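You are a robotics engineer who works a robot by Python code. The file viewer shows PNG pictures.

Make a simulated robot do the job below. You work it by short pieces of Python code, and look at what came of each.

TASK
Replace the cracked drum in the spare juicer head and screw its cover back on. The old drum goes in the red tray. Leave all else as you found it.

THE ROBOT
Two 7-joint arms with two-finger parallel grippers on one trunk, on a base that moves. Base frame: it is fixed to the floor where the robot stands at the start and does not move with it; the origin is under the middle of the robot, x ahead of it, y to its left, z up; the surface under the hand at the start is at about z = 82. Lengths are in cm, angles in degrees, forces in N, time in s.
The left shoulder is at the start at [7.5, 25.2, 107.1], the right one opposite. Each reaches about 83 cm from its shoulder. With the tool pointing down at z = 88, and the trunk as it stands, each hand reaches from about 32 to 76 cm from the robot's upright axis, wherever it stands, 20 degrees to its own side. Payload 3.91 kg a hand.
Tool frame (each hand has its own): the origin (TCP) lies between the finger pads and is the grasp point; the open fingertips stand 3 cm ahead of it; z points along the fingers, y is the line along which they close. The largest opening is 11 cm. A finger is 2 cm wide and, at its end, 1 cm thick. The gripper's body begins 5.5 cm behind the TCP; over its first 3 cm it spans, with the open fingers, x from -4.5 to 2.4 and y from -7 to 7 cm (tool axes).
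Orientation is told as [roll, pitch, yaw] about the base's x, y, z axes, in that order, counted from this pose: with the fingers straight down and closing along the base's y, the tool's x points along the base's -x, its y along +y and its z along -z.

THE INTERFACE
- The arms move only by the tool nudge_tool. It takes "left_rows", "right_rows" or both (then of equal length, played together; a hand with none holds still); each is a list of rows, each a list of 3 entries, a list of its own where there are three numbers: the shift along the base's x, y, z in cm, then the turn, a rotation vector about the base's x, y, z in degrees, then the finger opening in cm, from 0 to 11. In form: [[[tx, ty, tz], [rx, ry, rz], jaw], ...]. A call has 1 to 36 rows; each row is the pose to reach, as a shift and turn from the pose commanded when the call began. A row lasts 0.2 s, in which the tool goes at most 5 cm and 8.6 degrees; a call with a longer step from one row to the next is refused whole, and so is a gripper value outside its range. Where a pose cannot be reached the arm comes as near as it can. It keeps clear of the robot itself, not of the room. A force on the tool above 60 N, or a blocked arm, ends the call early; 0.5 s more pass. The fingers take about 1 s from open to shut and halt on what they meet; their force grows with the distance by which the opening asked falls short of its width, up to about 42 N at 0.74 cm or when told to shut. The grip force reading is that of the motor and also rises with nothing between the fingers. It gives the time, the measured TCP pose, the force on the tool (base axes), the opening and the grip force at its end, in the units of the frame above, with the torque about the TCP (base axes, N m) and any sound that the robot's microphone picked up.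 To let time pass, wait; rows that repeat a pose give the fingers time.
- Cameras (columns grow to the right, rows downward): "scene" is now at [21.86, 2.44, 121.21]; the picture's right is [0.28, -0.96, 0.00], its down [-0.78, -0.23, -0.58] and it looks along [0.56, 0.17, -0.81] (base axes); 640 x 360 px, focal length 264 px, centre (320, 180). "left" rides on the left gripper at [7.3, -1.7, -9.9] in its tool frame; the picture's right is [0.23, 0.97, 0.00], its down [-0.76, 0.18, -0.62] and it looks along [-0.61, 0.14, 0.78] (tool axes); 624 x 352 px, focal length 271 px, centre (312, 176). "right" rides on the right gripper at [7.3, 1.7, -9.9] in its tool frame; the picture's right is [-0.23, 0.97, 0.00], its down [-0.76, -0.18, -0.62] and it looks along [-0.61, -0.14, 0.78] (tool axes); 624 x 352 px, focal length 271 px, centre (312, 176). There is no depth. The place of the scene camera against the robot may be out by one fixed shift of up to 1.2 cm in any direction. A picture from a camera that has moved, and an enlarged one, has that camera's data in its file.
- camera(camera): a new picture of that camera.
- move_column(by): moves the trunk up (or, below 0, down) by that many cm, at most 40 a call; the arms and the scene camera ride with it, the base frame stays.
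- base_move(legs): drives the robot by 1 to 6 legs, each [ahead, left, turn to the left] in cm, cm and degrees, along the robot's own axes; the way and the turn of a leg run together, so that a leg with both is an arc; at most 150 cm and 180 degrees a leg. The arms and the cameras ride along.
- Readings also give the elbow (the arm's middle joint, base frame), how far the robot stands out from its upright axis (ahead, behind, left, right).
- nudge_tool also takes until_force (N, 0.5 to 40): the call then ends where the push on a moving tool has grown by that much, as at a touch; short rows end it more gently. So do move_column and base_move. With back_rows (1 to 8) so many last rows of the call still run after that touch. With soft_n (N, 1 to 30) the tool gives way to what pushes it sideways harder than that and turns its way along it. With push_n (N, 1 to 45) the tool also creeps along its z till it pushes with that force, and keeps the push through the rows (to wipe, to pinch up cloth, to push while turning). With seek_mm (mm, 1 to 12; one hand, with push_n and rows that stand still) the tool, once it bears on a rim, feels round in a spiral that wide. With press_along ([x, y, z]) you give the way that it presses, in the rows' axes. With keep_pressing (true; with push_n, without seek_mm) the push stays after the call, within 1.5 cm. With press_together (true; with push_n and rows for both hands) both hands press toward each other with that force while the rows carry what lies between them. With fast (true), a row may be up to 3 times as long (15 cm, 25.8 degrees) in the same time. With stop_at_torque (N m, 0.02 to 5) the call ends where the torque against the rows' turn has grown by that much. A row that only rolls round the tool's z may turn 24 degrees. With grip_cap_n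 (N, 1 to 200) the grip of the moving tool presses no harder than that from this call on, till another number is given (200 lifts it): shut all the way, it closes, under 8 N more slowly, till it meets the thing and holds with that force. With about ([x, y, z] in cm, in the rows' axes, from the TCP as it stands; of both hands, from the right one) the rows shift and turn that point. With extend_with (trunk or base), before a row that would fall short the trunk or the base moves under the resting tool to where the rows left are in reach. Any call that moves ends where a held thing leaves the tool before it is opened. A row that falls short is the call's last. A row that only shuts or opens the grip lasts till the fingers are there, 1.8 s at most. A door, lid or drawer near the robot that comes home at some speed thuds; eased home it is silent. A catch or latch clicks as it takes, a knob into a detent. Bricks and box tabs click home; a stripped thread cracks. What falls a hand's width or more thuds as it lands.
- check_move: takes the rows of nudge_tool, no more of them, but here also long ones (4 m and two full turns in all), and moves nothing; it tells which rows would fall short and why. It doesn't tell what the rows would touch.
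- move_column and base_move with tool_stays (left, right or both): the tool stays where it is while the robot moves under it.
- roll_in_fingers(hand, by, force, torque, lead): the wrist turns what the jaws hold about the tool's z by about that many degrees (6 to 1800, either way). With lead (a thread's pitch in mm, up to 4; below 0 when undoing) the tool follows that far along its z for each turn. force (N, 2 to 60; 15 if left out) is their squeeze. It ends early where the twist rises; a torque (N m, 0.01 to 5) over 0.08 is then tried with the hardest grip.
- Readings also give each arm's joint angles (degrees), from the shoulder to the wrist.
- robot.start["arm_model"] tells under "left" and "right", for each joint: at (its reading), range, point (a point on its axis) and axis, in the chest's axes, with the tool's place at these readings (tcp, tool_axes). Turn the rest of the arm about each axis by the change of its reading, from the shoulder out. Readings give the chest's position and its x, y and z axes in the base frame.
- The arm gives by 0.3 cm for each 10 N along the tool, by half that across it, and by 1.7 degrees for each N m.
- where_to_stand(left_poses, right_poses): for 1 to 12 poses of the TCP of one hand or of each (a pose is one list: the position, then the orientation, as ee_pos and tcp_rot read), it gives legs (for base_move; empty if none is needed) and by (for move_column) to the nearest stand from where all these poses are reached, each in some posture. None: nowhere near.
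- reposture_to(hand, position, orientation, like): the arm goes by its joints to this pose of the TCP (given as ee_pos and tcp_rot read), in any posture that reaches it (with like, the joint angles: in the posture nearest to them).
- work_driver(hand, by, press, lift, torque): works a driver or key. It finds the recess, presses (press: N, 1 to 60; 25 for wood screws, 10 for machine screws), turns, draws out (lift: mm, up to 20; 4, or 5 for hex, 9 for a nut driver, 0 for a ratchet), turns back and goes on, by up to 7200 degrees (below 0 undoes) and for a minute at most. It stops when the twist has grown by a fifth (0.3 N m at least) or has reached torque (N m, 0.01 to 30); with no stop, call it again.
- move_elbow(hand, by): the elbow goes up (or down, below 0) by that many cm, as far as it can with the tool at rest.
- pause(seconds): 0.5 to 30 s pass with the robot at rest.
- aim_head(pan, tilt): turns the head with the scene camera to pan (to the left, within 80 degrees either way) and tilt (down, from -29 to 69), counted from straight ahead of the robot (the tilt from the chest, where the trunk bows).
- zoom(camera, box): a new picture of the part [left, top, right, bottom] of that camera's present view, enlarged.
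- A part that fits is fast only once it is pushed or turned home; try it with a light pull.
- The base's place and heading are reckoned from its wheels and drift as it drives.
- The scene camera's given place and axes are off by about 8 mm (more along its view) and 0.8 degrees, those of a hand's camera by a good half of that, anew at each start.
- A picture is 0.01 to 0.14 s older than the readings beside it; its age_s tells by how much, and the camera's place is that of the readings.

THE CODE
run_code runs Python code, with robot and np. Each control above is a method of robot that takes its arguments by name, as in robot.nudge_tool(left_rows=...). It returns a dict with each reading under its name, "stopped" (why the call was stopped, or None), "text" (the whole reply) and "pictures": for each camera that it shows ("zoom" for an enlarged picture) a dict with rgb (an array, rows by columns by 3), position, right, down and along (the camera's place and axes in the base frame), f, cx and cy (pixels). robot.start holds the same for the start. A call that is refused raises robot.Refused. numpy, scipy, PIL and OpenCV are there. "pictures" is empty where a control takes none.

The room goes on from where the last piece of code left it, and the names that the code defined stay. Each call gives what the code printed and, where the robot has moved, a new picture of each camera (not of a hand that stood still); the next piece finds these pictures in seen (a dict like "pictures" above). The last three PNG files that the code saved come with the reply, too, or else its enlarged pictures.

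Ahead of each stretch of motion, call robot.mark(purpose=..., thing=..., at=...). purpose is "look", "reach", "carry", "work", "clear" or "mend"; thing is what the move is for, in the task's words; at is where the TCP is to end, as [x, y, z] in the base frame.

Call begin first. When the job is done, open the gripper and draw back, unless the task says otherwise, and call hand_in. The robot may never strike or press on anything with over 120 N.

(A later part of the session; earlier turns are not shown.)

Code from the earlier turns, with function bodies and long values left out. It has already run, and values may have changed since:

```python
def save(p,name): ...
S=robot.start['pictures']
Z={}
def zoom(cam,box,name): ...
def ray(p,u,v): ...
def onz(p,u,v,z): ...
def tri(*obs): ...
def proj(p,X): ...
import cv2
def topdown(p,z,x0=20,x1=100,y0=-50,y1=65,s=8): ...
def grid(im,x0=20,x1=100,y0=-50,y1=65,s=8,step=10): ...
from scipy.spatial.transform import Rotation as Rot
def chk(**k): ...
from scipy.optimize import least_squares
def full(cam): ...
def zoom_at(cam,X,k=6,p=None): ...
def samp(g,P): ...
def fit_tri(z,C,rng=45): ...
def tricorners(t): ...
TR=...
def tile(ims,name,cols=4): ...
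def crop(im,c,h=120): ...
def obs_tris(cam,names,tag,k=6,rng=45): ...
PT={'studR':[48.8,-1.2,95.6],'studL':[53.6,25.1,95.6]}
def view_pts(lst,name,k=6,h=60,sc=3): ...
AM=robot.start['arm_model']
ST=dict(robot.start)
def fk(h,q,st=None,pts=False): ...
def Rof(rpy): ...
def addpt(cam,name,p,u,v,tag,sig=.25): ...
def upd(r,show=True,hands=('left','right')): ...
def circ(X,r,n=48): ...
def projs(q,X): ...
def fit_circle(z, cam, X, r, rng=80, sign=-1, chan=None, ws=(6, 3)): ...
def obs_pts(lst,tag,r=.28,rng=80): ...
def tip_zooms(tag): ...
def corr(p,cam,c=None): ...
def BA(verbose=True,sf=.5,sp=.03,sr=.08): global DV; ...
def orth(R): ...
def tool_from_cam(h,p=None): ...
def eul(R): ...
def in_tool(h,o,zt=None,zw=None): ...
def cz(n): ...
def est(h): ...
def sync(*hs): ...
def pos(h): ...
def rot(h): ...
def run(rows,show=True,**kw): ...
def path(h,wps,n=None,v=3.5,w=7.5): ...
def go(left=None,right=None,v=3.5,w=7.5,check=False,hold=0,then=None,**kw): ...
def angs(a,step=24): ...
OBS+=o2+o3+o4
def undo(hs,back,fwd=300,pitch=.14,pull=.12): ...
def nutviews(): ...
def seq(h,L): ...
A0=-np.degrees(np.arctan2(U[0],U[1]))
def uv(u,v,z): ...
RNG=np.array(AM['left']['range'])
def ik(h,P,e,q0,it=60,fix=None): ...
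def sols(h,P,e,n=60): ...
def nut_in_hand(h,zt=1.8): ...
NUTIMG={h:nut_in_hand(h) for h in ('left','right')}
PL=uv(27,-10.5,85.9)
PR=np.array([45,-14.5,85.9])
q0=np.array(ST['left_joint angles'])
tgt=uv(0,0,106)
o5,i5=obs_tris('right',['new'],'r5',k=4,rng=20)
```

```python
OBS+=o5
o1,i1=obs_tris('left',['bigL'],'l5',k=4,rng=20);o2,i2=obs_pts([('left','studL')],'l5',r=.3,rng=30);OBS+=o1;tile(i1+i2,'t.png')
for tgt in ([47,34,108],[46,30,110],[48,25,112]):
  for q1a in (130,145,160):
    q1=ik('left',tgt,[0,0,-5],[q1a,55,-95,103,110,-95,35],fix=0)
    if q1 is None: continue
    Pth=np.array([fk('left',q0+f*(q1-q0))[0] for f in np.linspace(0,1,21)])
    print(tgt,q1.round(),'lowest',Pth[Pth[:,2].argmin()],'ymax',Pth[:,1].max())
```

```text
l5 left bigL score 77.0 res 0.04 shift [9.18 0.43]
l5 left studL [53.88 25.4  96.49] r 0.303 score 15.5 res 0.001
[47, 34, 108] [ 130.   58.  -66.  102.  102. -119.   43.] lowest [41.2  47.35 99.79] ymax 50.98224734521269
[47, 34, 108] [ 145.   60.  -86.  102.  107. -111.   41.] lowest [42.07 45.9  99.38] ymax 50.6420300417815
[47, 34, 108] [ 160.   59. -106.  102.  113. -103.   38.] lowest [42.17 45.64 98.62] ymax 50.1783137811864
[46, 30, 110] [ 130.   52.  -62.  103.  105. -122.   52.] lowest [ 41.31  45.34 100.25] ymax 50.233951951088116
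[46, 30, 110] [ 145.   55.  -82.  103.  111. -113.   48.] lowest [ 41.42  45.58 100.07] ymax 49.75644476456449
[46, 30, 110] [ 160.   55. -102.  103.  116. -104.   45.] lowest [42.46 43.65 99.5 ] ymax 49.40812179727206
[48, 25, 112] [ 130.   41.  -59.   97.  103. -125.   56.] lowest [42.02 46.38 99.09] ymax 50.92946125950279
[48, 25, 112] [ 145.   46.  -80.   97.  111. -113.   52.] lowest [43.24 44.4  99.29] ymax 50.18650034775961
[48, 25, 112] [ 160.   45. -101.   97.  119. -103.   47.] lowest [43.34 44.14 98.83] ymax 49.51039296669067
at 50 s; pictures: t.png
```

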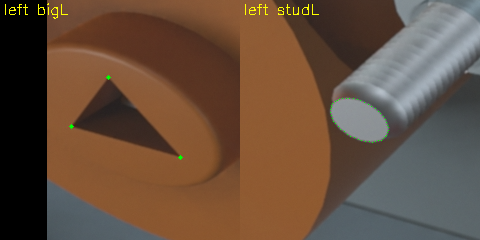

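```python
OBS+=o2
robot.mark(purpose='reach',thing='cover',at=uv(0,0,103).tolist())
r=upd(robot.reposture_to(hand='left',position=[48,25,112],orientation=[0,0,-5],like=[155,45,-94,97,116,-106,49]),hands=['left'])
sync('left')
go(left=[(uv(0,0,103),[0,0,A0],5)],check=True)
chk(left_rows=seq('left',[(uv(0,0,103),[0,0,A0]),(uv(0,0,98),[0,0,A0]),(uv(0,0,104),[0,0,A0]),(uv(32.5,4.5,104),[0,0,A0]),(uv(32.5,4.5,86),[0,0,A0]),(uv(32.5,4.5,100),[0,0,A0]),([44,7.3,96],[0,-40,A0]),([44,7.3,106],[0,-40,A0]),([65,25,106],[0,-40,10]),([81,33,98],[0,-40,10]),([81,33,90],[0,-40,10])]))
```

```text
time_s: 57.0 | stopped: None | base [-0.27, -0.26, 0.3]
  left [47.97, 24.97, 112.02] [-0.1, 0.2, -4.9] F [-0.2, -0.4, -0.4] T [0.02, -0.02, 0.0] gap 4.88 grip 0.2 q [151.9, 46.0, -89.8, 97.0, 114.6, -108.6, 50.4] {}
7 rows: every row is in reach
every row is in reach
at 57 s; pictures: scene, left
```

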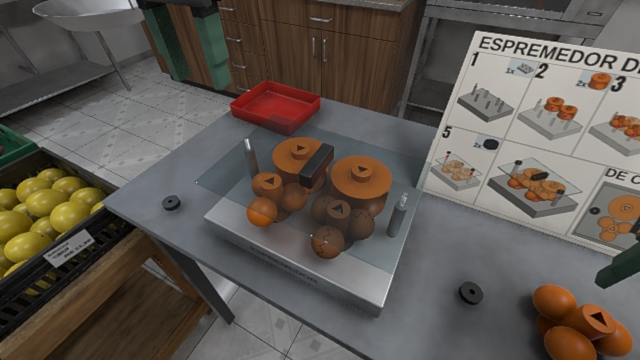

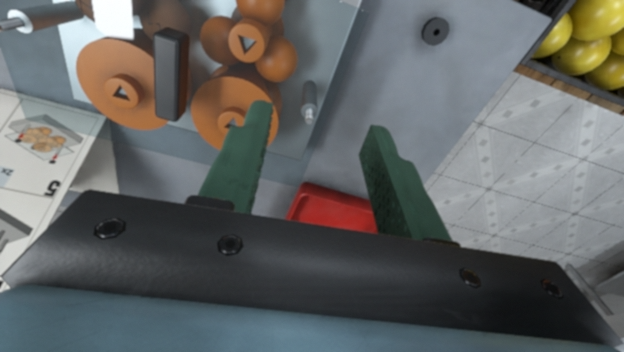

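```python
o1,i1=obs_tris('left',['smL','bigR'],'l6',rng=20);o2,i2=obs_pts([('left','studL'),('left','studR')],'l6',r=.3,rng=20);OBS+=o1+[o for o in o2 if o['name']=='studL']
BA(sf=.05,sp=.06,sr=.12)
C=(PT['studL']+PT['studR'])/2;U=(PT['studL']-PT['studR']);U[2]=0;print(np.linalg.norm(U));U/=np.linalg.norm(U);Vv=np.array([U[1],-U[0],0]);A0=-np.degrees(np.arctan2(U[0],U[1]));print(C,U,A0)
def overlay(z,cam,polys,gam=.7):
    im=(255*(np.asarray(z['rgb'])/255.)**gam).astype(np.uint8).copy();q=corr(z,cam)
    for P in polys: cv2.polylines(im,[np.round((projs(q,P)-.5)*16).astype(np.int32)],True,(0,255,0),1,cv2.LINE_AA,4)
    return im[:352,:624]
box=[[uv(a,b,z) for a,b in((1,4),(1,-4),(-1,-4),(-1,4))] for z in (94.65,97.45)]
tile([overlay(zoom_at('left',uv(0,0,96),3),'left',box),overlay(zoom_at('scene',uv(0,0,96),6),'scene',box),overlay(Z['r2_h'],'right',box),overlay(zoom_at('left',uv(13.5,0,95),6),'left',[circ(uv(13.5,0,94.65),.55)])],'t.png',2)
```

```text
l6 left smL score 76.0 res 0.14 shift [6.34 6.86]
l6 left bigR score 83.1 res 0.24 shift [5.03 5.06]
l6 left studL [53.97 25.3  96.49] r 0.299 score 13.3 res 0.001
cost 36.34673207293425 tip [0.97 0.08]
scene [ 0.01 -1.06 -0.03  0.03 -0.02 -0.28 -0.  ] +- [0.13 0.15 0.13 0.23 0.2  0.17 0.05]
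left [-0.42  0.2   0.59  0.08  0.24  0.06  0.01] +- [0.02 0.03 0.06 0.11 0.08 0.08 0.05]
right [ 0.04  0.24  0.1  -0.05 -0.03  0.39  0.  ] +- [0.02 0.04 0.06 0.13 0.09 0.09 0.05]
bigR [ 54.92   5.42  93.83 169.78   1.09] +- [0.03 0.03 0.05 0.18 0.  ]
bigL [ 56.99  16.86  93.82 170.     1.09] +- [0.03 0.03 0.05 0.17 0.  ]
smL [48.09 18.47 93.82 -9.94  1.09] +- [0.03 0.03 0.06 0.25 0.  ]
old [ 46.04   7.03  93.81 -10.13   1.09] +- [0.03 0.03 0.06 0.21 0.  ]
new [ 43.18 -26.63  88.76 -28.25   1.09] +- [0.05 0.06 0.09 0.24 0.  ]
studR [49.12 -1.37 96.45] +- [0.03 0.03 0.05]
studL [53.9  25.27 96.45] +- [0.03 0.03 0.05]
27.071721396825325
[51.51 11.95 96.45] [0.18 0.98 0.  ] -10.156977100474835
at 57 s; pictures: t.png
```

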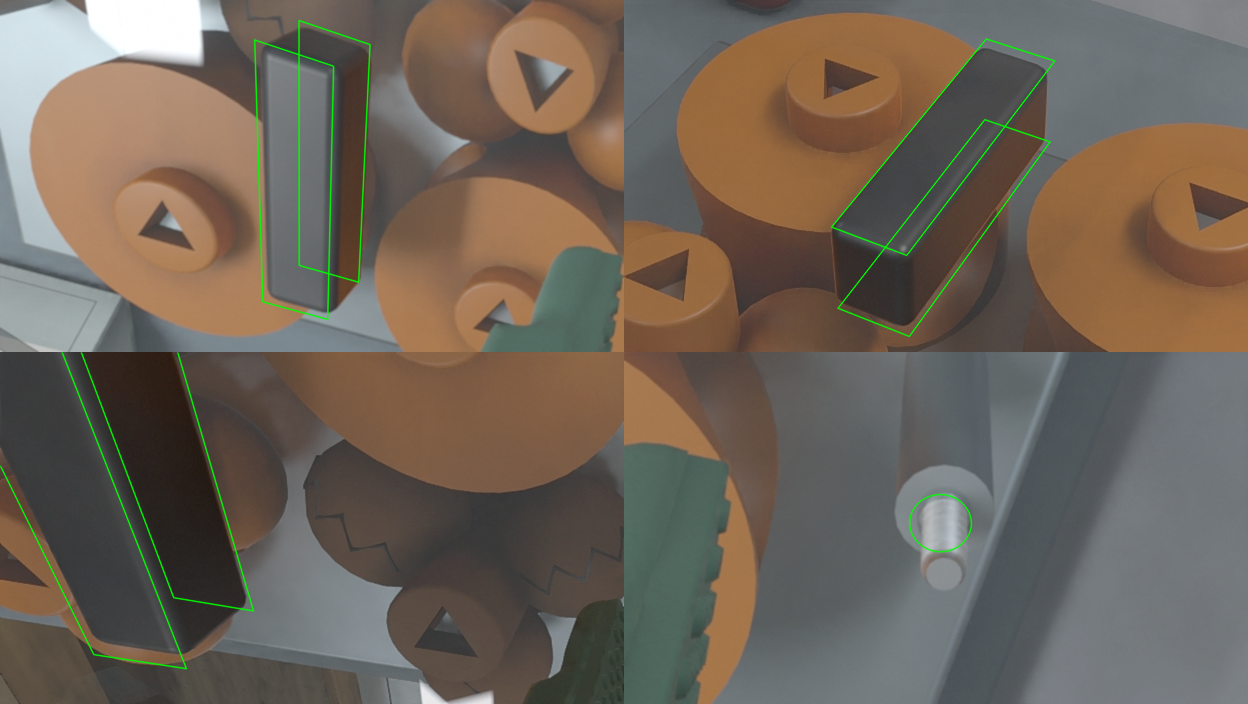

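```python
REF={}
REF['scene_handle']=zoom_at('scene',uv(0,0,96),6);REF['scene_L']=zoom_at('scene',uv(13.5,0,95),6);REF['scene_R']=zoom_at('scene',uv(-13.5,0,95),6)
robot.mark(purpose='reach',thing='cover',at=uv(0,0,98.1).tolist())
r=go(left=[(uv(.6,0,104),[0,0,A0],4.5),(uv(0,0,101),[0,0,A0],4.2),(uv(0,0,98.1),[0,0,A0],4)],v=3,then=0,hold=2,grip_cap_n=35)
COV=(pos('left'),rot('left'),est('left'))
REF['left_full']=full('left');REF['left_handle']=zoom_at('left',uv(0,0,97),2)
o2,i2=obs_pts([('left','studL'),('left','studR')],'l7',r=.3,rng=25);o1,i1=obs_tris('left',['smL','old','bigL','bigR'],'l7',k=4,rng=15)
tile(i1+i2,'t.png')
```

```text
time_s: 60.6; left joints allow a turn about the tool's z of: [230.0, -120.0] | stopped: None | base [-0.27, -0.26, 0.3]
  left [51.54, 11.94, 98.11] [0.0, 0.1, -10.4] F [0.0, 0.1, -0.3] T [-0.02, -0.03, 0.0] gap 2.15 grip 32.9 q [138.5, 29.4, -95.5, 96.8, 104.8, -91.3, 56.4] {'left_mean force': [0.15, 0.59, 0.05]}
   left cmd [51.51 11.95 98.1 ] [  0.     0.   -10.16] est [51.49 11.92 98.11] [  0.07   0.08 -10.42]
l7 left studL [53.87 25.36 96.45] r 0.303 score 14.0 res 0.002
l7 left studR [49.06 -1.43 96.45] r 0.296 score 10.2 res 0.004
l7 left smL score 49.5 res 0.08 shift [ 7.09 -5.07]
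l7 left old score 3.4 res 0.45 shift [-3.54 -7.86]
l7 left bigL score 2.9 res 1.20 shift [18.38 -7.3 ]
l7 left bigR score 80.2 res 0.16 shift [-0.91 -2.17]
at 61 s; pictures: scene, left, t.png
```

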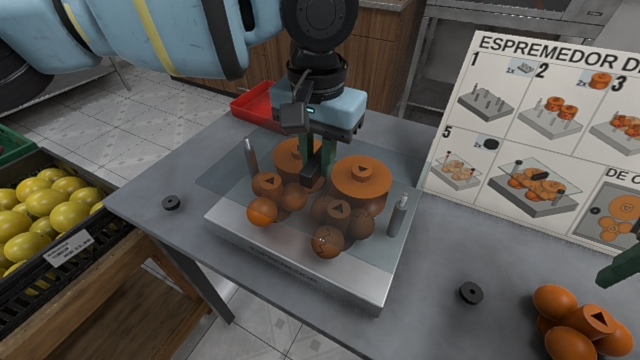

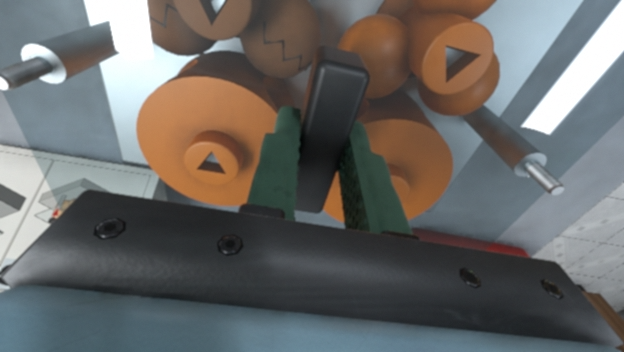

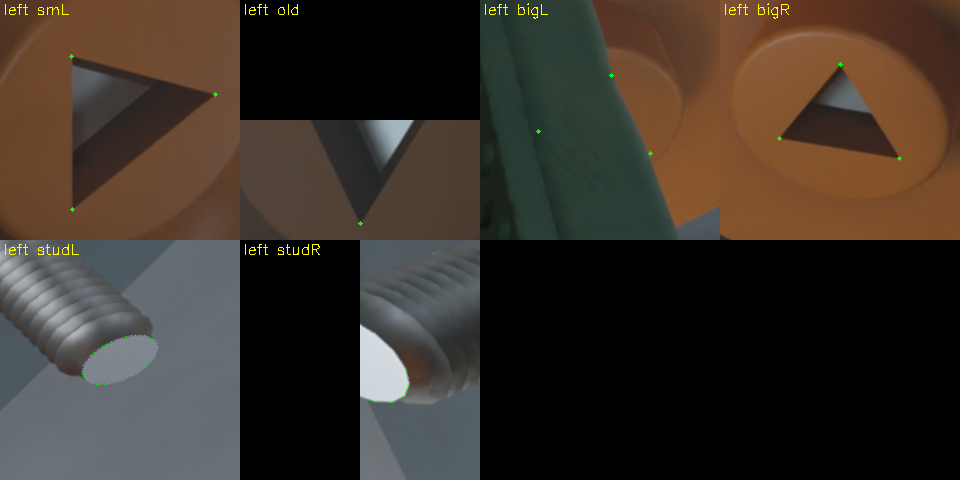

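```python
OBS+=o2+[o for o in o1 if o['s']>20]
REF['o7']=o2+[o for o in o1 if o['s']>20]
robot.mark(purpose='carry',thing='cover',at=uv(32.5,4.5,86).tolist())
r=go(left=[(uv(0,0,102.5),[0,0,A0],0)],v=1.2,until_force=15,hold=2)
z=zoom_at('left',uv(0,0,101.4),2);REF['left_handle_up']=z
tile([np.asarray(REF['left_handle']['rgb']).astype(np.uint8),np.asarray(z['rgb']).astype(np.uint8)],'t.png',2)
```

```text
time_s: 63.0; left joints allow a turn about the tool's z of: [230.0, -120.0] | stopped: None | base [-0.27, -0.26, 0.3]
  left [51.54, 11.94, 102.43] [0.1, 0.1, -10.4] F [-0.1, -0.4, -3.9] T [0.04, 0.01, -0.02] gap 2.15 grip 33.4 q [141.5, 28.6, -92.5, 93.7, 107.8, -96.0, 55.2] {'left_mean force': [0.31, 0.11, -3.99]}
   left cmd [ 51.51  11.95 102.5 ] [  0.     0.   -10.16] est [ 51.55  11.95 102.43] [  0.13   0.15 -10.44]
at 63 s; pictures: scene, left, t.png
```

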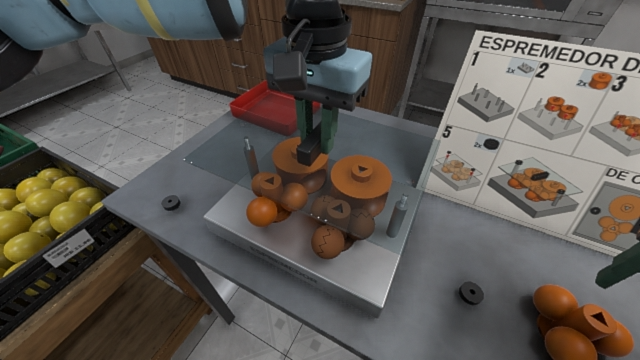

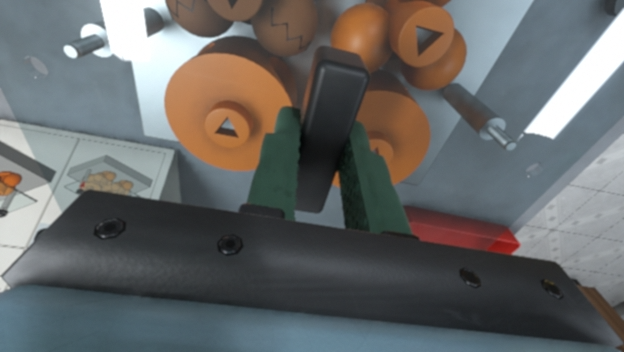

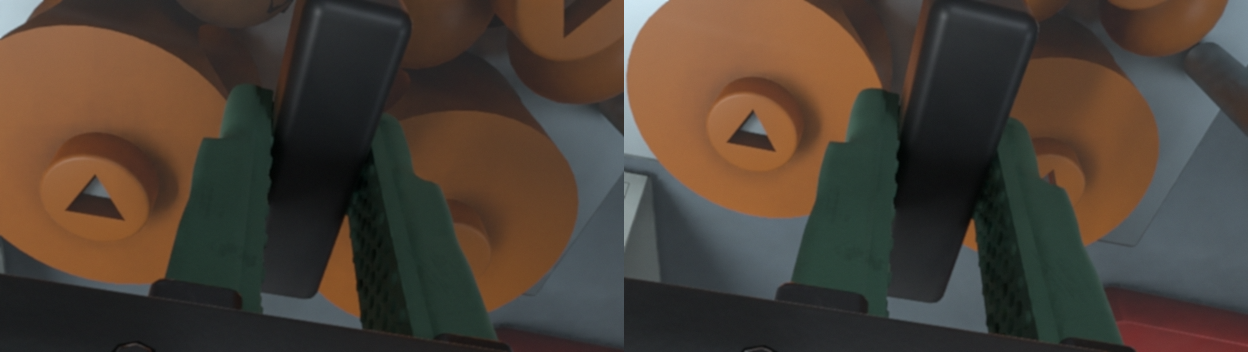

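```python
a=zoom('left',[0,30,104,89],'holeR0');b=zoom('left',[470,130,574,189],'holeL0');c=zoom('left',[285,40,389,99],'handA0');d=zoom('left',[260,165,364,224],'handB0')
def st(z):
    g=np.asarray(z['rgb']).astype(float);lo,hi=np.percentile(g,[2,85]);return np.clip((g-lo)/(hi-lo)*200,0,255).astype(np.uint8)
tile([st(x) for x in (a,b,c,d)],'t.png',2)
def touv(X): return np.array([(X-C)@U,(X-C)@Vv,X[2]])
q=corr(Z['s0_b'],'scene');print('base FL',touv(onz(q,85,303,86.8)),'cover FL',touv(onz(q,46,192,94.7)),'cover BL',touv(np.array([64.38,25.34,94.7])),'base BR',touv(np.array([59.85,-5.62,86.8])))
q=corr(Z['s0_tray'],'scene');print([touv(onz(q,*a,86.3)) for a in [(383,272),(87,166),(274,40),(551,122)]])
q=corr(S['scene'],'scene');print('table',touv(onz(q,97,157,82.25)),touv(onz(q,222,64,82.25)))
```

```text
base FL [ 15.65 -11.55  86.8 ] cover FL [ 15.24 -10.6   94.7 ] cover BL [15.45 10.31 94.7 ] base BR [-15.82  11.31  86.8 ]
[array([18.23, 18.52, 86.3 ]), array([37.09, 19.6 , 86.3 ]), array([36.31, 35.67, 86.3 ]), array([17.46, 34.76, 86.3 ])]
table [ 40.24 -16.24  82.25] [39.72 21.17 82.25]
at 63 s; pictures: handA0.png, handB0.png, t.png
```

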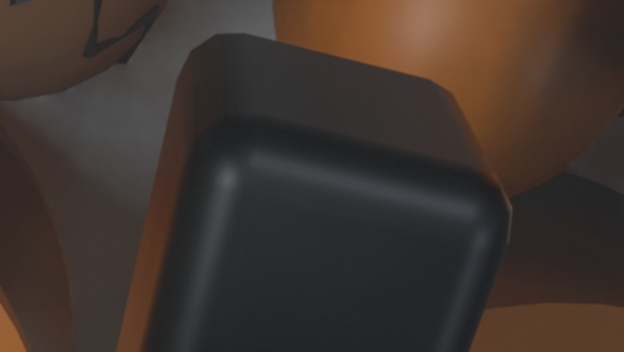

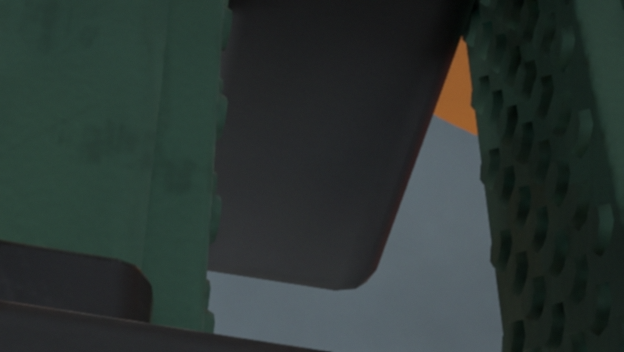

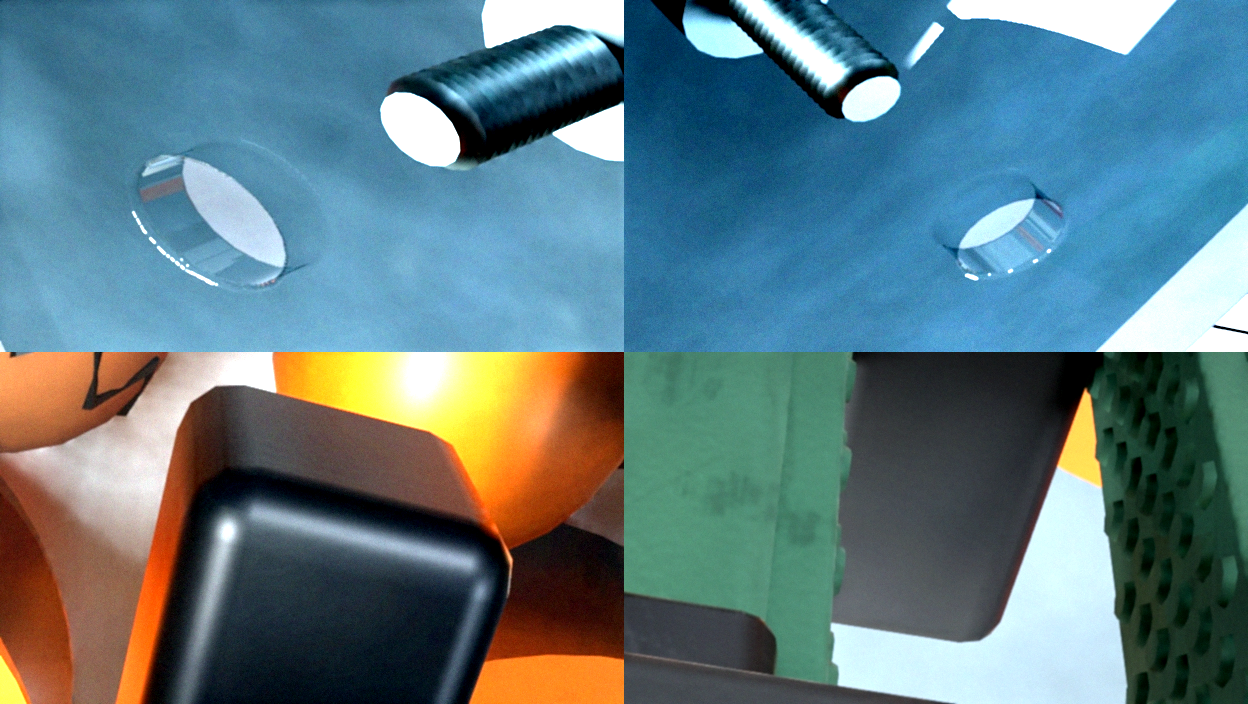

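```python
r=go(left=[(uv(15,2,103.3),[0,0,A0],0),(uv(31.5,4.5,102),[0,0,A0],0),(uv(33,4.7,98),[0,0,A0],0),(uv(33,4.7,87),[0,0,A0],0)],v=3.2)
if not r['stopped']: r=go(left=[(uv(33,4.7,85.7),[0,0,A0],0)],v=.35,until_force=4)
```

```text
time_s: 66.9; left joints allow a turn about the tool's z of: [170.0, -170.0] | stopped: None | base [-0.27, -0.26, 0.3]
  left [61.88, 43.48, 87.12] [0.0, 0.1, -10.2] F [-0.3, 0.1, -4.7] T [0.02, 0.01, -0.02] gap 2.15 grip 32.6 q [125.6, 49.1, -99.9, 64.2, 95.3, -85.1, 4.5] {}
   left cmd [61.96 43.6  87.  ] [  0.     0.   -10.16] est [61.87 43.62 87.1 ] [  0.04   0.07 -10.12]
time_s: 69.0; left joints allow a turn about the tool's z of: [170.0, -170.0]; stopped in row 6 (left hand): the force on the tool changed by as much as was asked; the commanded pose now lies on the row's line, as far along as the tool got | stopped: stopped in row 6 (left hand): the force on the tool changed by as much as was asked; the commanded pose now lies on the row's line, as far along as the tool got | base [-0.27, -0.26, 0.3]
  left [62.04, 43.66, 85.85] [0.0, 0.0, -10.2] F [-0.5, 1.2, -1.3] T [-0.28, 0.28, -0.1] gap 2.15 grip 33.1 q [124.3, 48.8, -99.6, 63.7, 94.9, -84.0, 4.3] {}
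   left cmd [62.01 43.63 85.85] [  0.02   0.09 -10.22] est [62.01 43.63 85.85] [  0.02   0.09 -10.22]
at 69 s; pictures: scene, left
```

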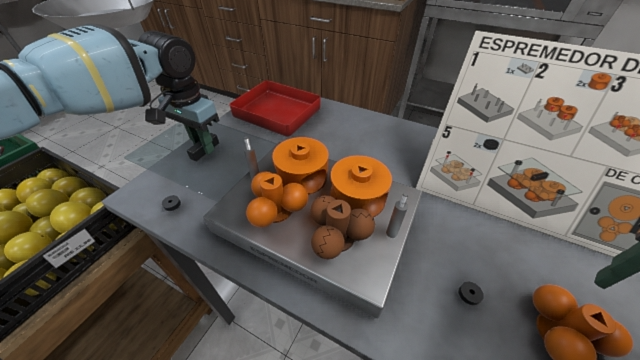

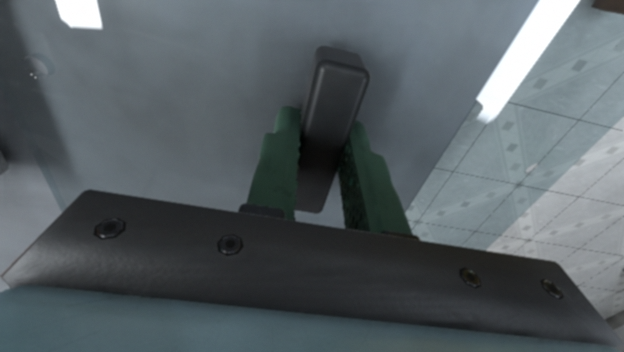

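```python
COVDOWN=(pos('left'),rot('left'))
def sphere_outline(q,X,r,n=40):
    d=np.array(X)-q['position'];L=np.linalg.norm(d);d/=L;a=np.cross(d,[0,1,.1]);a/=np.linalg.norm(a);b=np.cross(d,a)
    t=np.linspace(0,2*np.pi,n,endpoint=False);rr=r*L/np.sqrt(L*L-r*r)
    return X+rr*(np.cos(t)[:,None]*a+np.sin(t)[:,None]*b)
def drum_polys(z,cam,t,D):
    q=corr(z,cam);X=np.array(t[:3]);P=[circ(X,D['hub']),tricorners(t),circ(X-[0,0,D['H']],D['foot'])]
    for i in range(3):
        a=np.radians(t[3]+60+120*i);P.append(sphere_outline(q,X+[D['R']*np.cos(a),D['R']*np.sin(a),-D['dz']],D['r']))
    return P
zr=zoom_at('right',np.array(TR['new'][:3])-[0,0,2],2.5)
print(tri((corr(Z['r5_new'],'right'),182,252),(corr(full('right'),'right'),349,80),(corr(Z['s0_c'],'scene'),311,111),(corr(Z['r0_b'],'right'),376,153)),TR['new'])
D=dict(hub=1.55,H=6.5,foot=3.0,R=3.4,dz=3.4,r=2.3)
tile([overlay(zr,'right',drum_polys(zr,'right',TR['new'],D)),overlay(Z['r5_new'],'right',drum_polys(Z['r5_new'],'right',TR['new'],D)),overlay(Z['s0_c'],'scene',drum_polys(Z['s0_c'],'scene',TR['new'],D))]+[overlay(z,'scene',drum_polys(z,'scene',TR['old'],D)+[circ(np.array(TR['bigR'][:3])-[0,0,1],4.5)]) for z in [zoom_at('scene',np.array(TR['old'][:3]),3)]],'t.png',2)
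```

```text
(array([ 45.84, -24.6 ,  85.07]), array([0.07, 0.14, 0.19, 0.03])) [np.float64(43.1794705838785), np.float64(-26.629800995209308), np.float64(88.76348274880243), np.float64(-28.25156363894743), np.float64(1.0879584776584412)]
at 69 s; pictures: t.png
```

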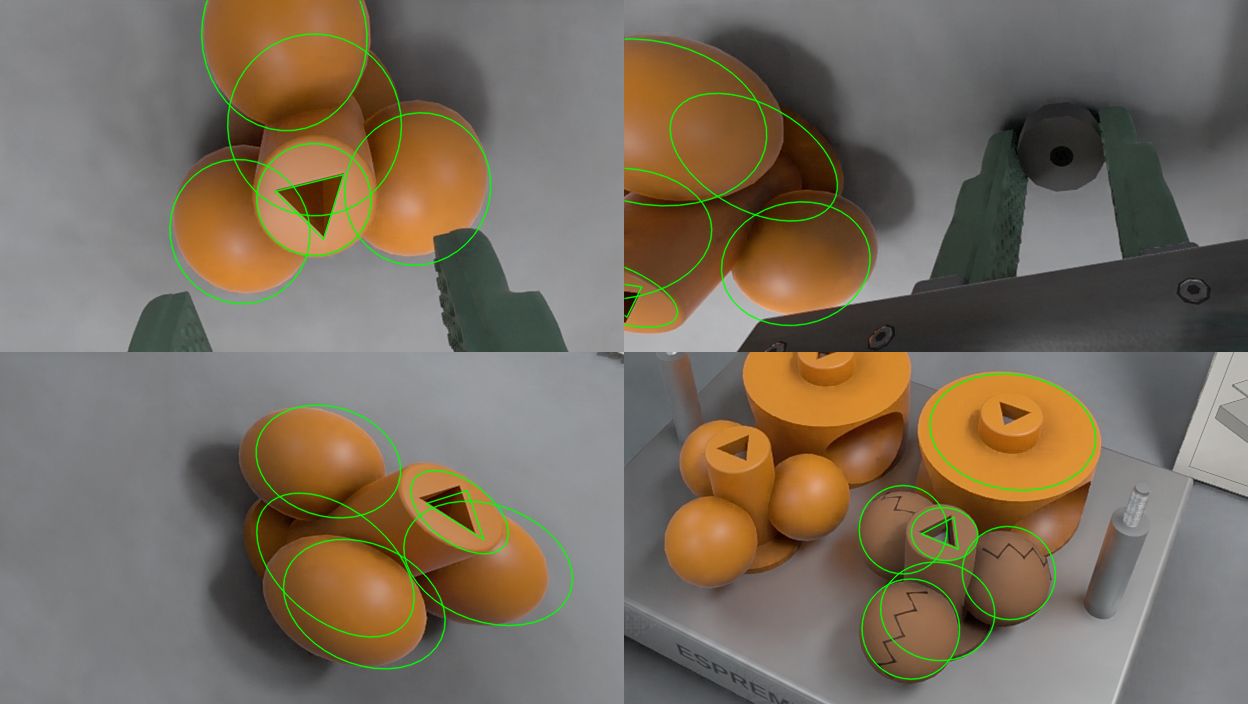

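```python
D.update(hub=1.6,R=3.35,dz=3.75,H=6.7)
HO=np.array(TR['old'][:3]);dd=np.sin(np.radians(40))*Vv-np.cos(np.radians(40))*np.array([0,0,1.])
GO=HO+.5*Vv+[0,0,-1.23]-3*dd;print(GO)
wp=[(pos('left')+[0,0,6],[0,0,A0],4.5),(uv(24,0,100.5),[0,-12,A0],5),(uv(10,-6,103),[0,-28,A0],5),(GO-4*dd+[0,0,1],[0,-40,A0],5)]
go(left=wp,check=True)
robot.mark(purpose='clear',thing='cover',at=wp[0][0].tolist())
r=run({'left':[[[0,0,0],[0,0,0],4.2]]},show=False)
robot.mark(purpose='reach',thing='cracked drum',at=GO.tolist())
r=go(left=wp)
o1,i1=obs_tris('left',['old','smL','bigR'],'l8',k=5,rng=20);tile(i1,'t.png')
```

```text
[44.64  7.28 94.88]
17 rows: every row is in reach
time_s: 73.9; left joints allow a turn about the tool's z of: [280.0, -80.0] | stopped: None | base [-0.27, -0.26, 0.3]
  left [42.1, 7.62, 99.05] [0.0, -40.1, -10.4] F [0.2, 0.7, -1.5] T [0.0, -0.01, 0.0] gap 4.85 grip 0.0 q [141.2, 31.5, -93.6, 139.5, 66.2, -87.6, 99.9] {}
   left cmd [42.11  7.74 98.94] [  0.   -40.   -10.16] est [42.05  7.69 99.05] [ -0.09 -40.1  -10.35]
l8 left old score 63.6 res 0.08 shift [ 0.98 12.09]
l8 left smL score 97.1 res 0.04 shift [-0.78  9.07]
l8 left bigR score 121.3 res 0.03 shift [1.06 5.54]
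at 74 s; pictures: scene, left, t.png
```

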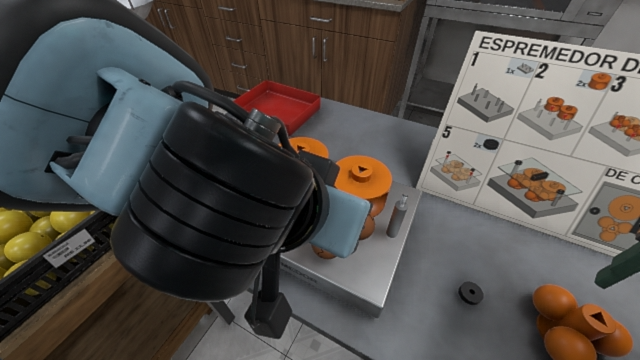

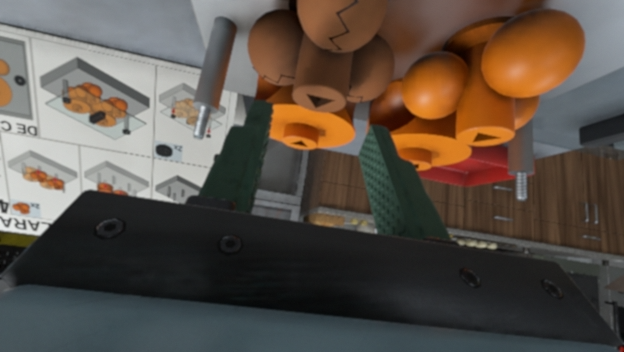

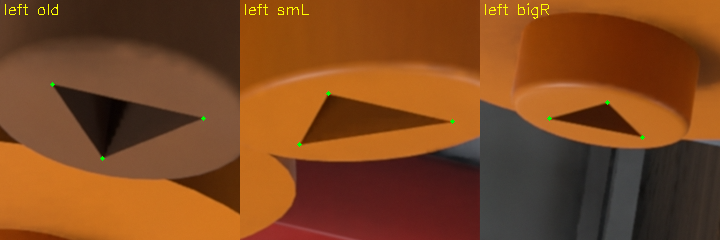

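```python
OBS+=o1
r=go(left=[(GO+[0,.04,.05],[0,-40,A0],4.6)],v=1.5,then=0,hold=2,grip_cap_n=25)
zoom('left',[230,70,410,190],'t')
```

```text
time_s: 76.8; left joints allow a turn about the tool's z of: [290.0, -100.0] | stopped: None | base [-0.27, -0.26, 0.3]
  left [44.65, 7.31, 94.88] [0.0, -40.1, -10.5] F [-0.3, -1.2, 0.2] T [0.02, -0.03, -0.02] gap 3.33 grip 22.9 q [135.6, 30.8, -98.3, 135.9, 57.5, -85.0, 98.4] {'left_mean force': [0.4, 0.17, 0.04]}
   left cmd [44.64  7.32 94.93] [  0.   -40.   -10.16] est [44.66  7.28 94.93] [  0.   -40.04 -10.43]
at 77 s; pictures: scene, left, t.png
```

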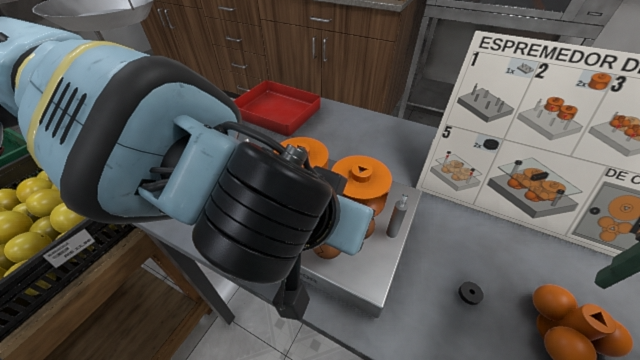

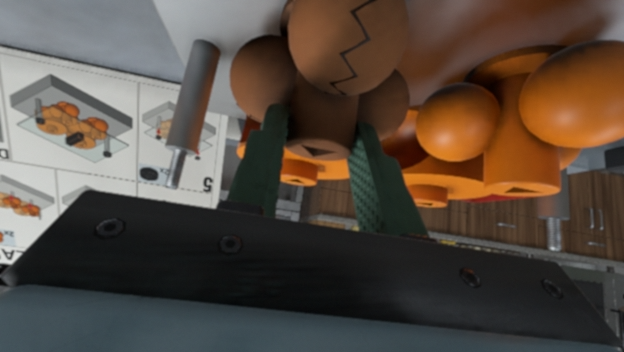

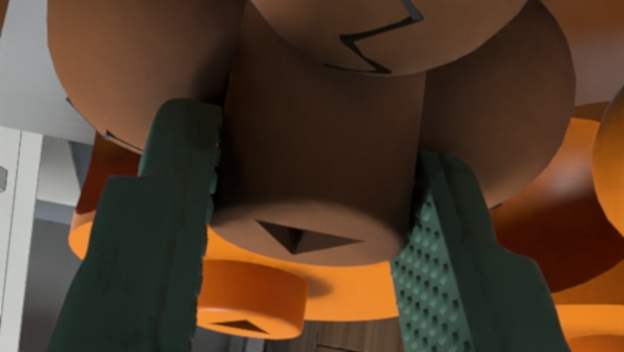

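```python
YT=5.
TRAY=uv(27.3,26.9,0);TG=TRAY-1.43*np.array([np.cos(np.radians(YT)),np.sin(np.radians(YT)),0]);print(TG)
robot.mark(purpose='carry',thing='cracked drum',at=[TG[0],TG[1],90.5])
P=pos('left')
r=go(left=[(P+[0,0,8.5],[0,-40,A0],0)],v=1.2,until_force=10,hold=2)
wp=[(P+[6,4,11],[0,-40,A0+3],0),([70,25,103],[0,-40,YT-2],0),([TG[0]-1,TG[1]-.7,98.5],[0,-40,YT],0),([TG[0],TG[1],95.5],[0,-40,YT],0),([TG[0],TG[1],92],[0,-40,YT],0)]
go(left=wp,check=True)
```

```text
[81.38 33.95  0.  ]
time_s: 80.9; left joints allow a turn about the tool's z of: [270.0, -90.0] | stopped: None | base [-0.27, -0.26, 0.3]
  left [44.55, 7.39, 103.53] [-0.1, -40.0, -10.2] F [-0.6, 0.9, -2.4] T [-0.02, 0.02, 0.0] gap 3.33 grip 23.0 q [144.6, 32.1, -89.8, 132.4, 72.7, -86.6, 91.9] {'left_mean force': [-0.25, -0.62, -1.65]}
   left cmd [ 44.64   7.32 103.43] [  0.   -40.   -10.16] est [ 44.62   7.4  103.51] [ -0.06 -40.   -10.22]
17 rows: every row is in reach
at 81 s; pictures: scene, left
```

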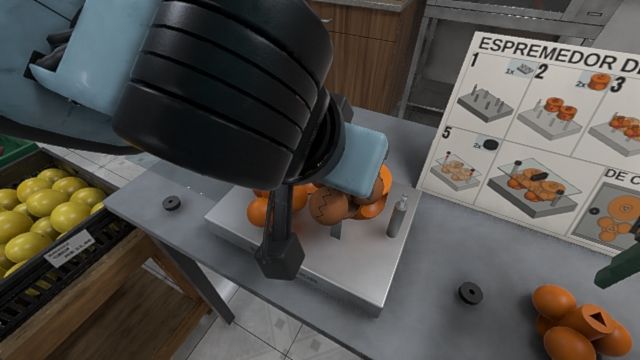

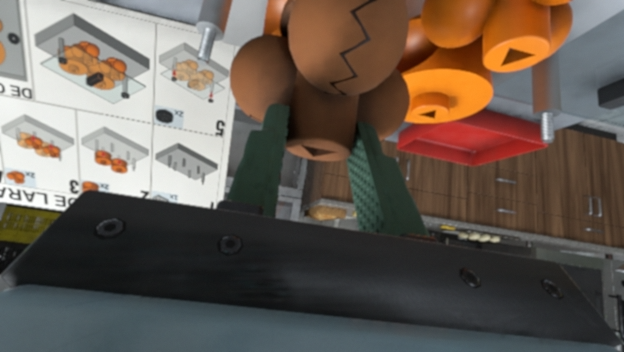

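```python
def tri_pose(o,zw=None,r=None):
    # position and angle of a level bore seen in one picture (size known)
    q=corr(o['p'],o['cam']);r=r or TR['bigR'][4];t0=TR[o['name']]
    f=lambda x:(projs(q,tricorners([x[0],x[1],zw or x[2],x[3],r]))-o['C']).ravel()
    s=least_squares(f,t0[:4]);x=s.x.copy()
    if zw: x[2]=zw
    return x,abs(s.fun).max()
print(tri_pose(o5[0]),tri_pose(o5[0],88.8),tool_from_cam('right',o5[0]['p'])[0],pos('right'))
dN=tri_pose(o5[0],88.8)[0][:3]-tool_from_cam('right',o5[0]['p'])[0];GN=pos('right')+dN;GN[2]=90.55;print(GN)
r=go(left=wp,right=[(GN+[0,0,2.2],[0,0,-28.1],4.8)],v=3.3)
o6,i6=obs_tris('right',['new'],'r6',k=4,rng=20);print(tri_pose(o6[0]),tri_pose(o6[0],88.8),tool_from_cam('right')[0],eul(tool_from_cam('right')[1]))
zoom('scene',[290,190,396,250],'shaft_s')
```

```text
(array([ 43.15, -26.57,  88.8 , -28.11]), np.float64(0.08145200717984835)) (array([ 43.15, -26.57,  88.8 , -28.11]), np.float64(0.07998143270367564)) [ 43.46 -26.75  96.9 ] [ 43.35 -26.65  97.  ]
[ 43.04 -26.47  90.55]
time_s: 85.0; left joints allow a turn about the tool's z of: [190.0, -150.0]; right joints allow a turn about the tool's z of: [260.0, -80.0] | stopped: None | base [-0.27, -0.26, 0.3]
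  left [81.29, 33.9, 91.92] [0.2, -40.3, 4.8] F [0.5, -0.2, -1.6] T [0.0, 0.05, 0.01] gap 3.33 grip 22.7 q [121.8, 26.7, -93.1, 41.1, 76.2, -50.7, 25.3] {}
  right [43.2, -26.45, 92.58] [0.1, 0.0, -28.6] F [0.8, -0.5, 0.3] T [0.0, 0.01, 0.01] gap 4.76 grip 0.1 q [129.3, 59.9, -90.9, 122.8, -83.5, 92.7, -88.5] {}
   left cmd [81.38 33.95 92.  ] [  0. -40.   5.] est [81.27 33.89 91.9 ] [  0.2  -40.26   4.8 ]
   right cmd [ 43.04 -26.47  92.75] [  0.    0.  -28.1] est [ 43.12 -26.47  92.6 ] [  0.08   0.12 -28.6 ]
r6 right new score 38.8 res 0.06 shift [-2.42 -8.24]
(array([ 43.  , -26.51,  88.92, -28.22]), np.float64(0.3162203652694586)) (array([ 43.05, -26.55,  88.8 , -28.23]), np.float64(0.834516673986343)) [ 43.04 -26.5   92.63] [  0.06   0.24 -28.6 ]
at 85 s; pictures: scene, right, left, shaft_s.png
```

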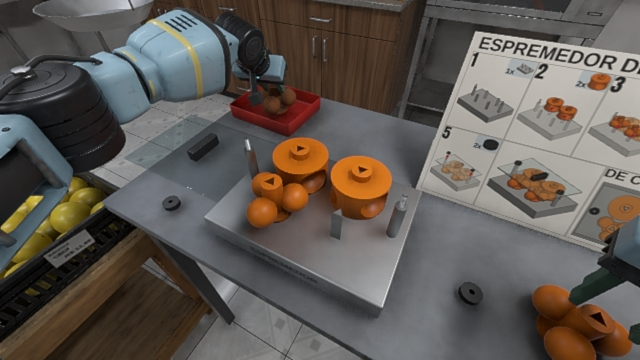

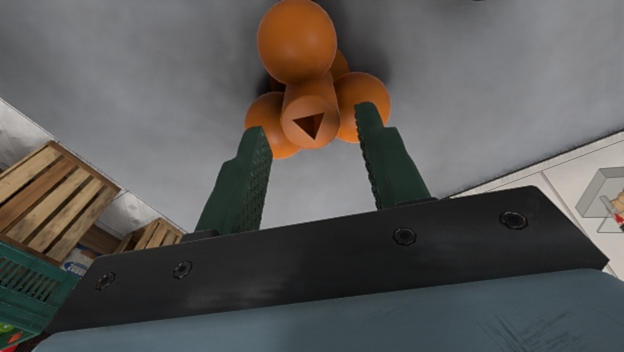

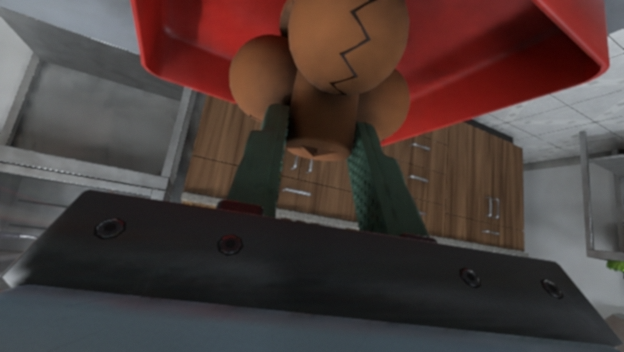

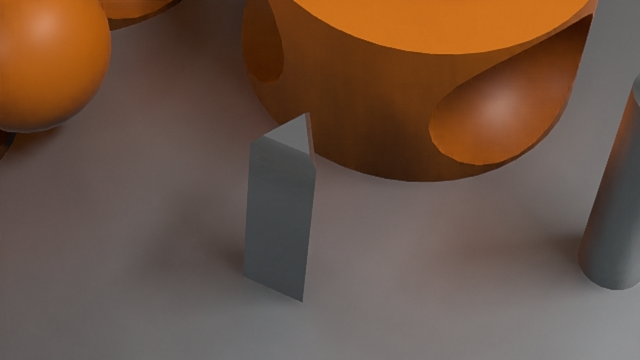

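```python
r=go(left=[([TG[0],TG[1],89.8],[0,-40,YT],0)],v=.4,until_force=2.5)
zoom('scene',[222,76,328,136],'t')
```

```text
time_s: 87.0; left joints allow a turn about the tool's z of: [190.0, -150.0]; stopped in row 8 (left hand): the force on the tool changed by as much as was asked; the commanded pose now lies on the row's line, as far along as the tool got | stopped: stopped in row 8 (left hand): the force on the tool changed by as much as was asked; the commanded pose now lies on the row's line, as far along as the tool got | base [-0.27, -0.26, 0.3]
  left [81.32, 33.92, 90.34] [0.1, -40.3, 4.9] F [0.5, -0.5, 0.2] T [-0.01, 0.03, -0.01] gap 3.33 grip 22.5 q [120.2, 26.6, -92.8, 40.7, 75.5, -49.3, 25.5] {}
   left cmd [81.28 33.97 90.34] [  0.11 -40.28   4.93] est [81.28 33.97 90.34] [  0.11 -40.28   4.93]
at 87 s; pictures: scene, left, t.png
```

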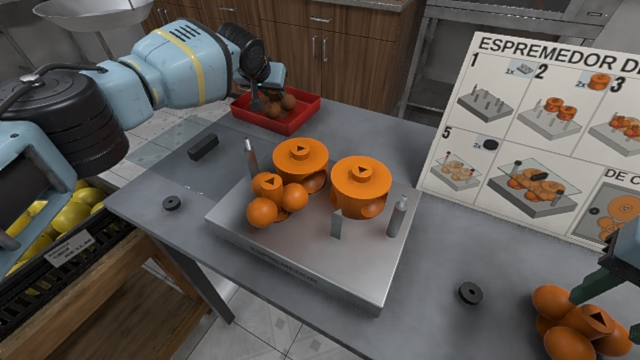

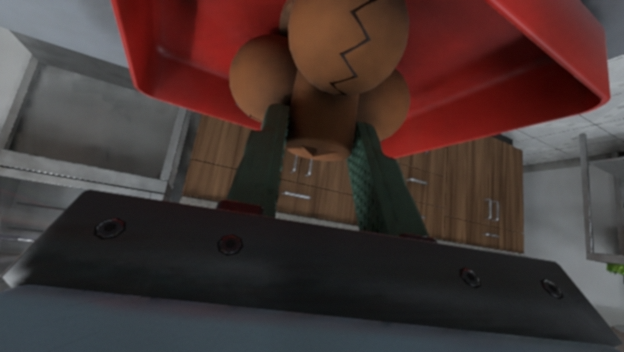

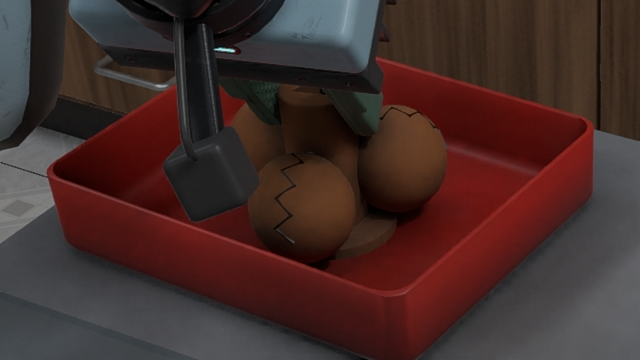

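```python
P=pos('left');CD=COVDOWN[0]
robot.mark(purpose='clear',thing='cracked drum',at=(CD+[0,0,5]).tolist())
r=run({'left':[[[0,0,0],[0,0,0],4.8]]},show=False)
r=go(left=[(P+[-2.5,-.2,4],[0,-40,YT],4.8),([70,38.5,97],[0,-20,-2],4.5),(CD+[0,0,5],[0,0,A0],4.2)])
robot.mark(purpose='reach',thing='new drum',at=[43.0,-26.48,90.7])
r=go(right=[(pos('right')+[-.04,-.01,-2.02],[0,0,-27.8],4.8)],v=1.2,then=0,hold=2,grip_cap_n=30)
o7,i7=obs_tris('right',['new'],'r7',k=4,rng=25);print(tri_pose(o7[0]),tool_from_cam('right')[0],eul(tool_from_cam('right')[1]))
save(o7[0]['p'],'t.png')
```

```text
time_s: 90.2; left joints allow a turn about the tool's z of: [170.0, -170.0] | stopped: None | base [-0.27, -0.26, 0.3]
  left [62.11, 43.6, 90.84] [0.0, 0.0, -10.1] F [0.2, -0.3, -0.4] T [0.01, 0.01, -0.02] gap 4.22 grip 0.0 q [127.4, 48.9, -95.6, 63.4, 94.0, -90.7, 4.2] {}
   left cmd [62.01 43.63 90.85] [ -0.    -0.   -10.16] est [62.08 43.51 90.84] [ -0.02   0.05 -10.17]
time_s: 92.6; right joints allow a turn about the tool's z of: [260.0, -80.0] | stopped: None | base [-0.27, -0.26, 0.3]
  right [43.13, -26.46, 90.77] [0.0, 0.1, -28.1] F [-0.2, 0.0, 0.4] T [0.0, -0.02, -0.01] gap 3.3 grip 26.7 q [127.1, 60.2, -91.7, 123.4, -86.0, 91.0, -88.7] {'right_mean force': [0.21, -0.34, 0.01]}
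   right cmd [ 43.   -26.48  90.73] [ -0.    0.  -27.8] est [ 43.11 -26.44  90.72] [  0.02   0.14 -28.09]
r7 right new score 12.4 res 0.23 shift [ 8.57 -3.51]
(array([ 43.13, -26.44,  88.94, -28.09]), np.float64(0.3274798037672326)) [ 43.09 -26.42  90.67] [  0.03   0.18 -28.08]
at 93 s; pictures: scene, right, left, t.png
```

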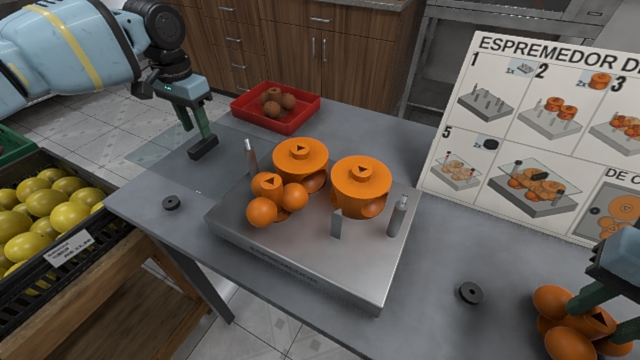

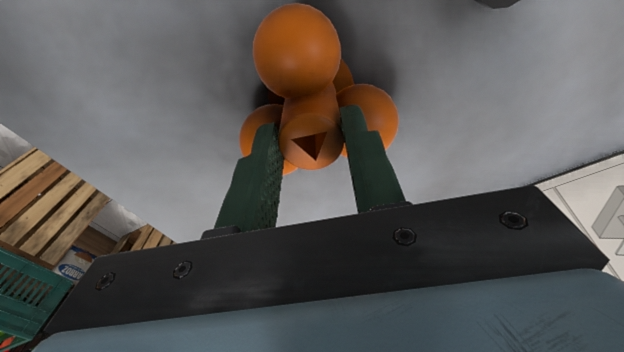

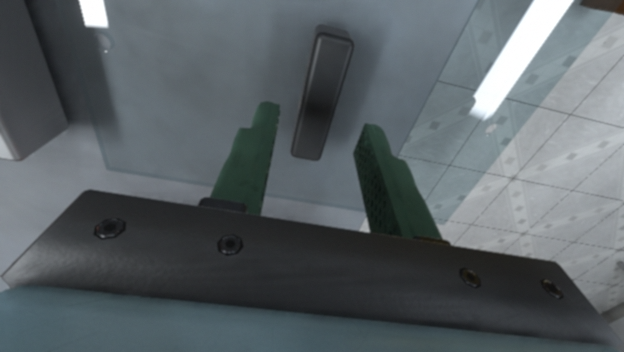

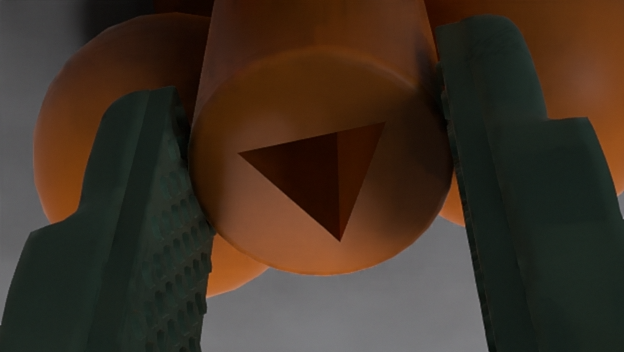

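```python
q=corr(Z['shaft_s'],'scene')
for zt in (91.5,92,92.5,93):
    Pz=np.array([onz(q,*a,zt) for a in ((305,113),(264,136),(309,154))]);print(zt,Pz.mean(0),np.linalg.norm(Pz-Pz.mean(0),axis=1))
a,b=onz(q,243,275,87.1),onz(q,303,302,87.1);print(a,b,np.linalg.norm(a-b),np.degrees(np.arctan2((a-b)[0],(a-b)[1])))
Z['ballref']=robot.zoom(camera='right',box=[200,0,430,180])['pictures']['zoom']
SH=np.array([46.04,7.03,0])
wp=[(pos('right')+[0,.3,6],[0,0,-27],0),([42.5,-17,105],[0,0,-22],0),([43.8,-2,106.8],[0,0,-13],0),(SH+[-.1,-.3,104.5],[0,0,A0],0),(SH+[0,0,102.4],[0,0,A0],0)]
robot.mark(purpose='carry',thing='new drum',at=[46.04,7.03,95.6])
r=go(right=wp,v=3.2,hold=2)
o8,i8=obs_tris('right',['bigR','bigL','smL'],'r8',k=5,rng=20);o9,i9=obs_pts([('right','studR'),('right','studL')],'r8',r=.3,rng=25)
tile(i8+i9,'t.png')
z=robot.zoom(camera='right',box=[200,0,430,180])['pictures']['zoom']
tile([np.asarray(x['rgb']).astype(np.uint8) for x in (Z['ballref'],z)],'t2.png',2)
```

```text
91.5 [47.27  7.38 91.5 ] [0.75 0.72 0.72]
92 [46.9   7.31 92.  ] [0.74 0.71 0.7 ]
92.5 [46.53  7.24 92.5 ] [0.73 0.7  0.69]
93 [46.15  7.18 93.  ] [0.72 0.69 0.68]
[45.67  8.08 87.1 ] [45.35  6.37 87.1 ] 1.7460023581737496 10.428806281744738
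time_s: 96.7; right joints allow a turn about the tool's z of: [280.0, -80.0] | stopped: None | base [-0.27, -0.26, 0.3]
  right [46.28, 6.97, 102.32] [0.2, 0.1, -10.7] F [0.2, 0.1, -1.3] T [-0.01, 0.04, 0.01] gap 3.3 grip 26.4 q [139.0, 1.2, -87.0, 82.2, -73.1, 95.3, -87.1] {'right_mean force': [0.39, 0.09, -1.35]}
   right cmd [ 46.04   7.03 102.4 ] [  0.     0.   -10.16] est [ 46.25   6.88 102.26] [  0.23   0.13 -10.7 ]
r8 right bigR score 140.8 res 0.09 shift [-9.22 -1.6 ]
r8 right bigL score 117.9 res 0.07 shift [-12.18  -1.46]
r8 right smL score 87.7 res 0.05 shift [-16.75   3.69]
r8 right studR [49.05 -1.48 96.45] r 0.301 score 16.2 res 0.001
at 97 s; pictures: scene, right, t.png, t2.png
```

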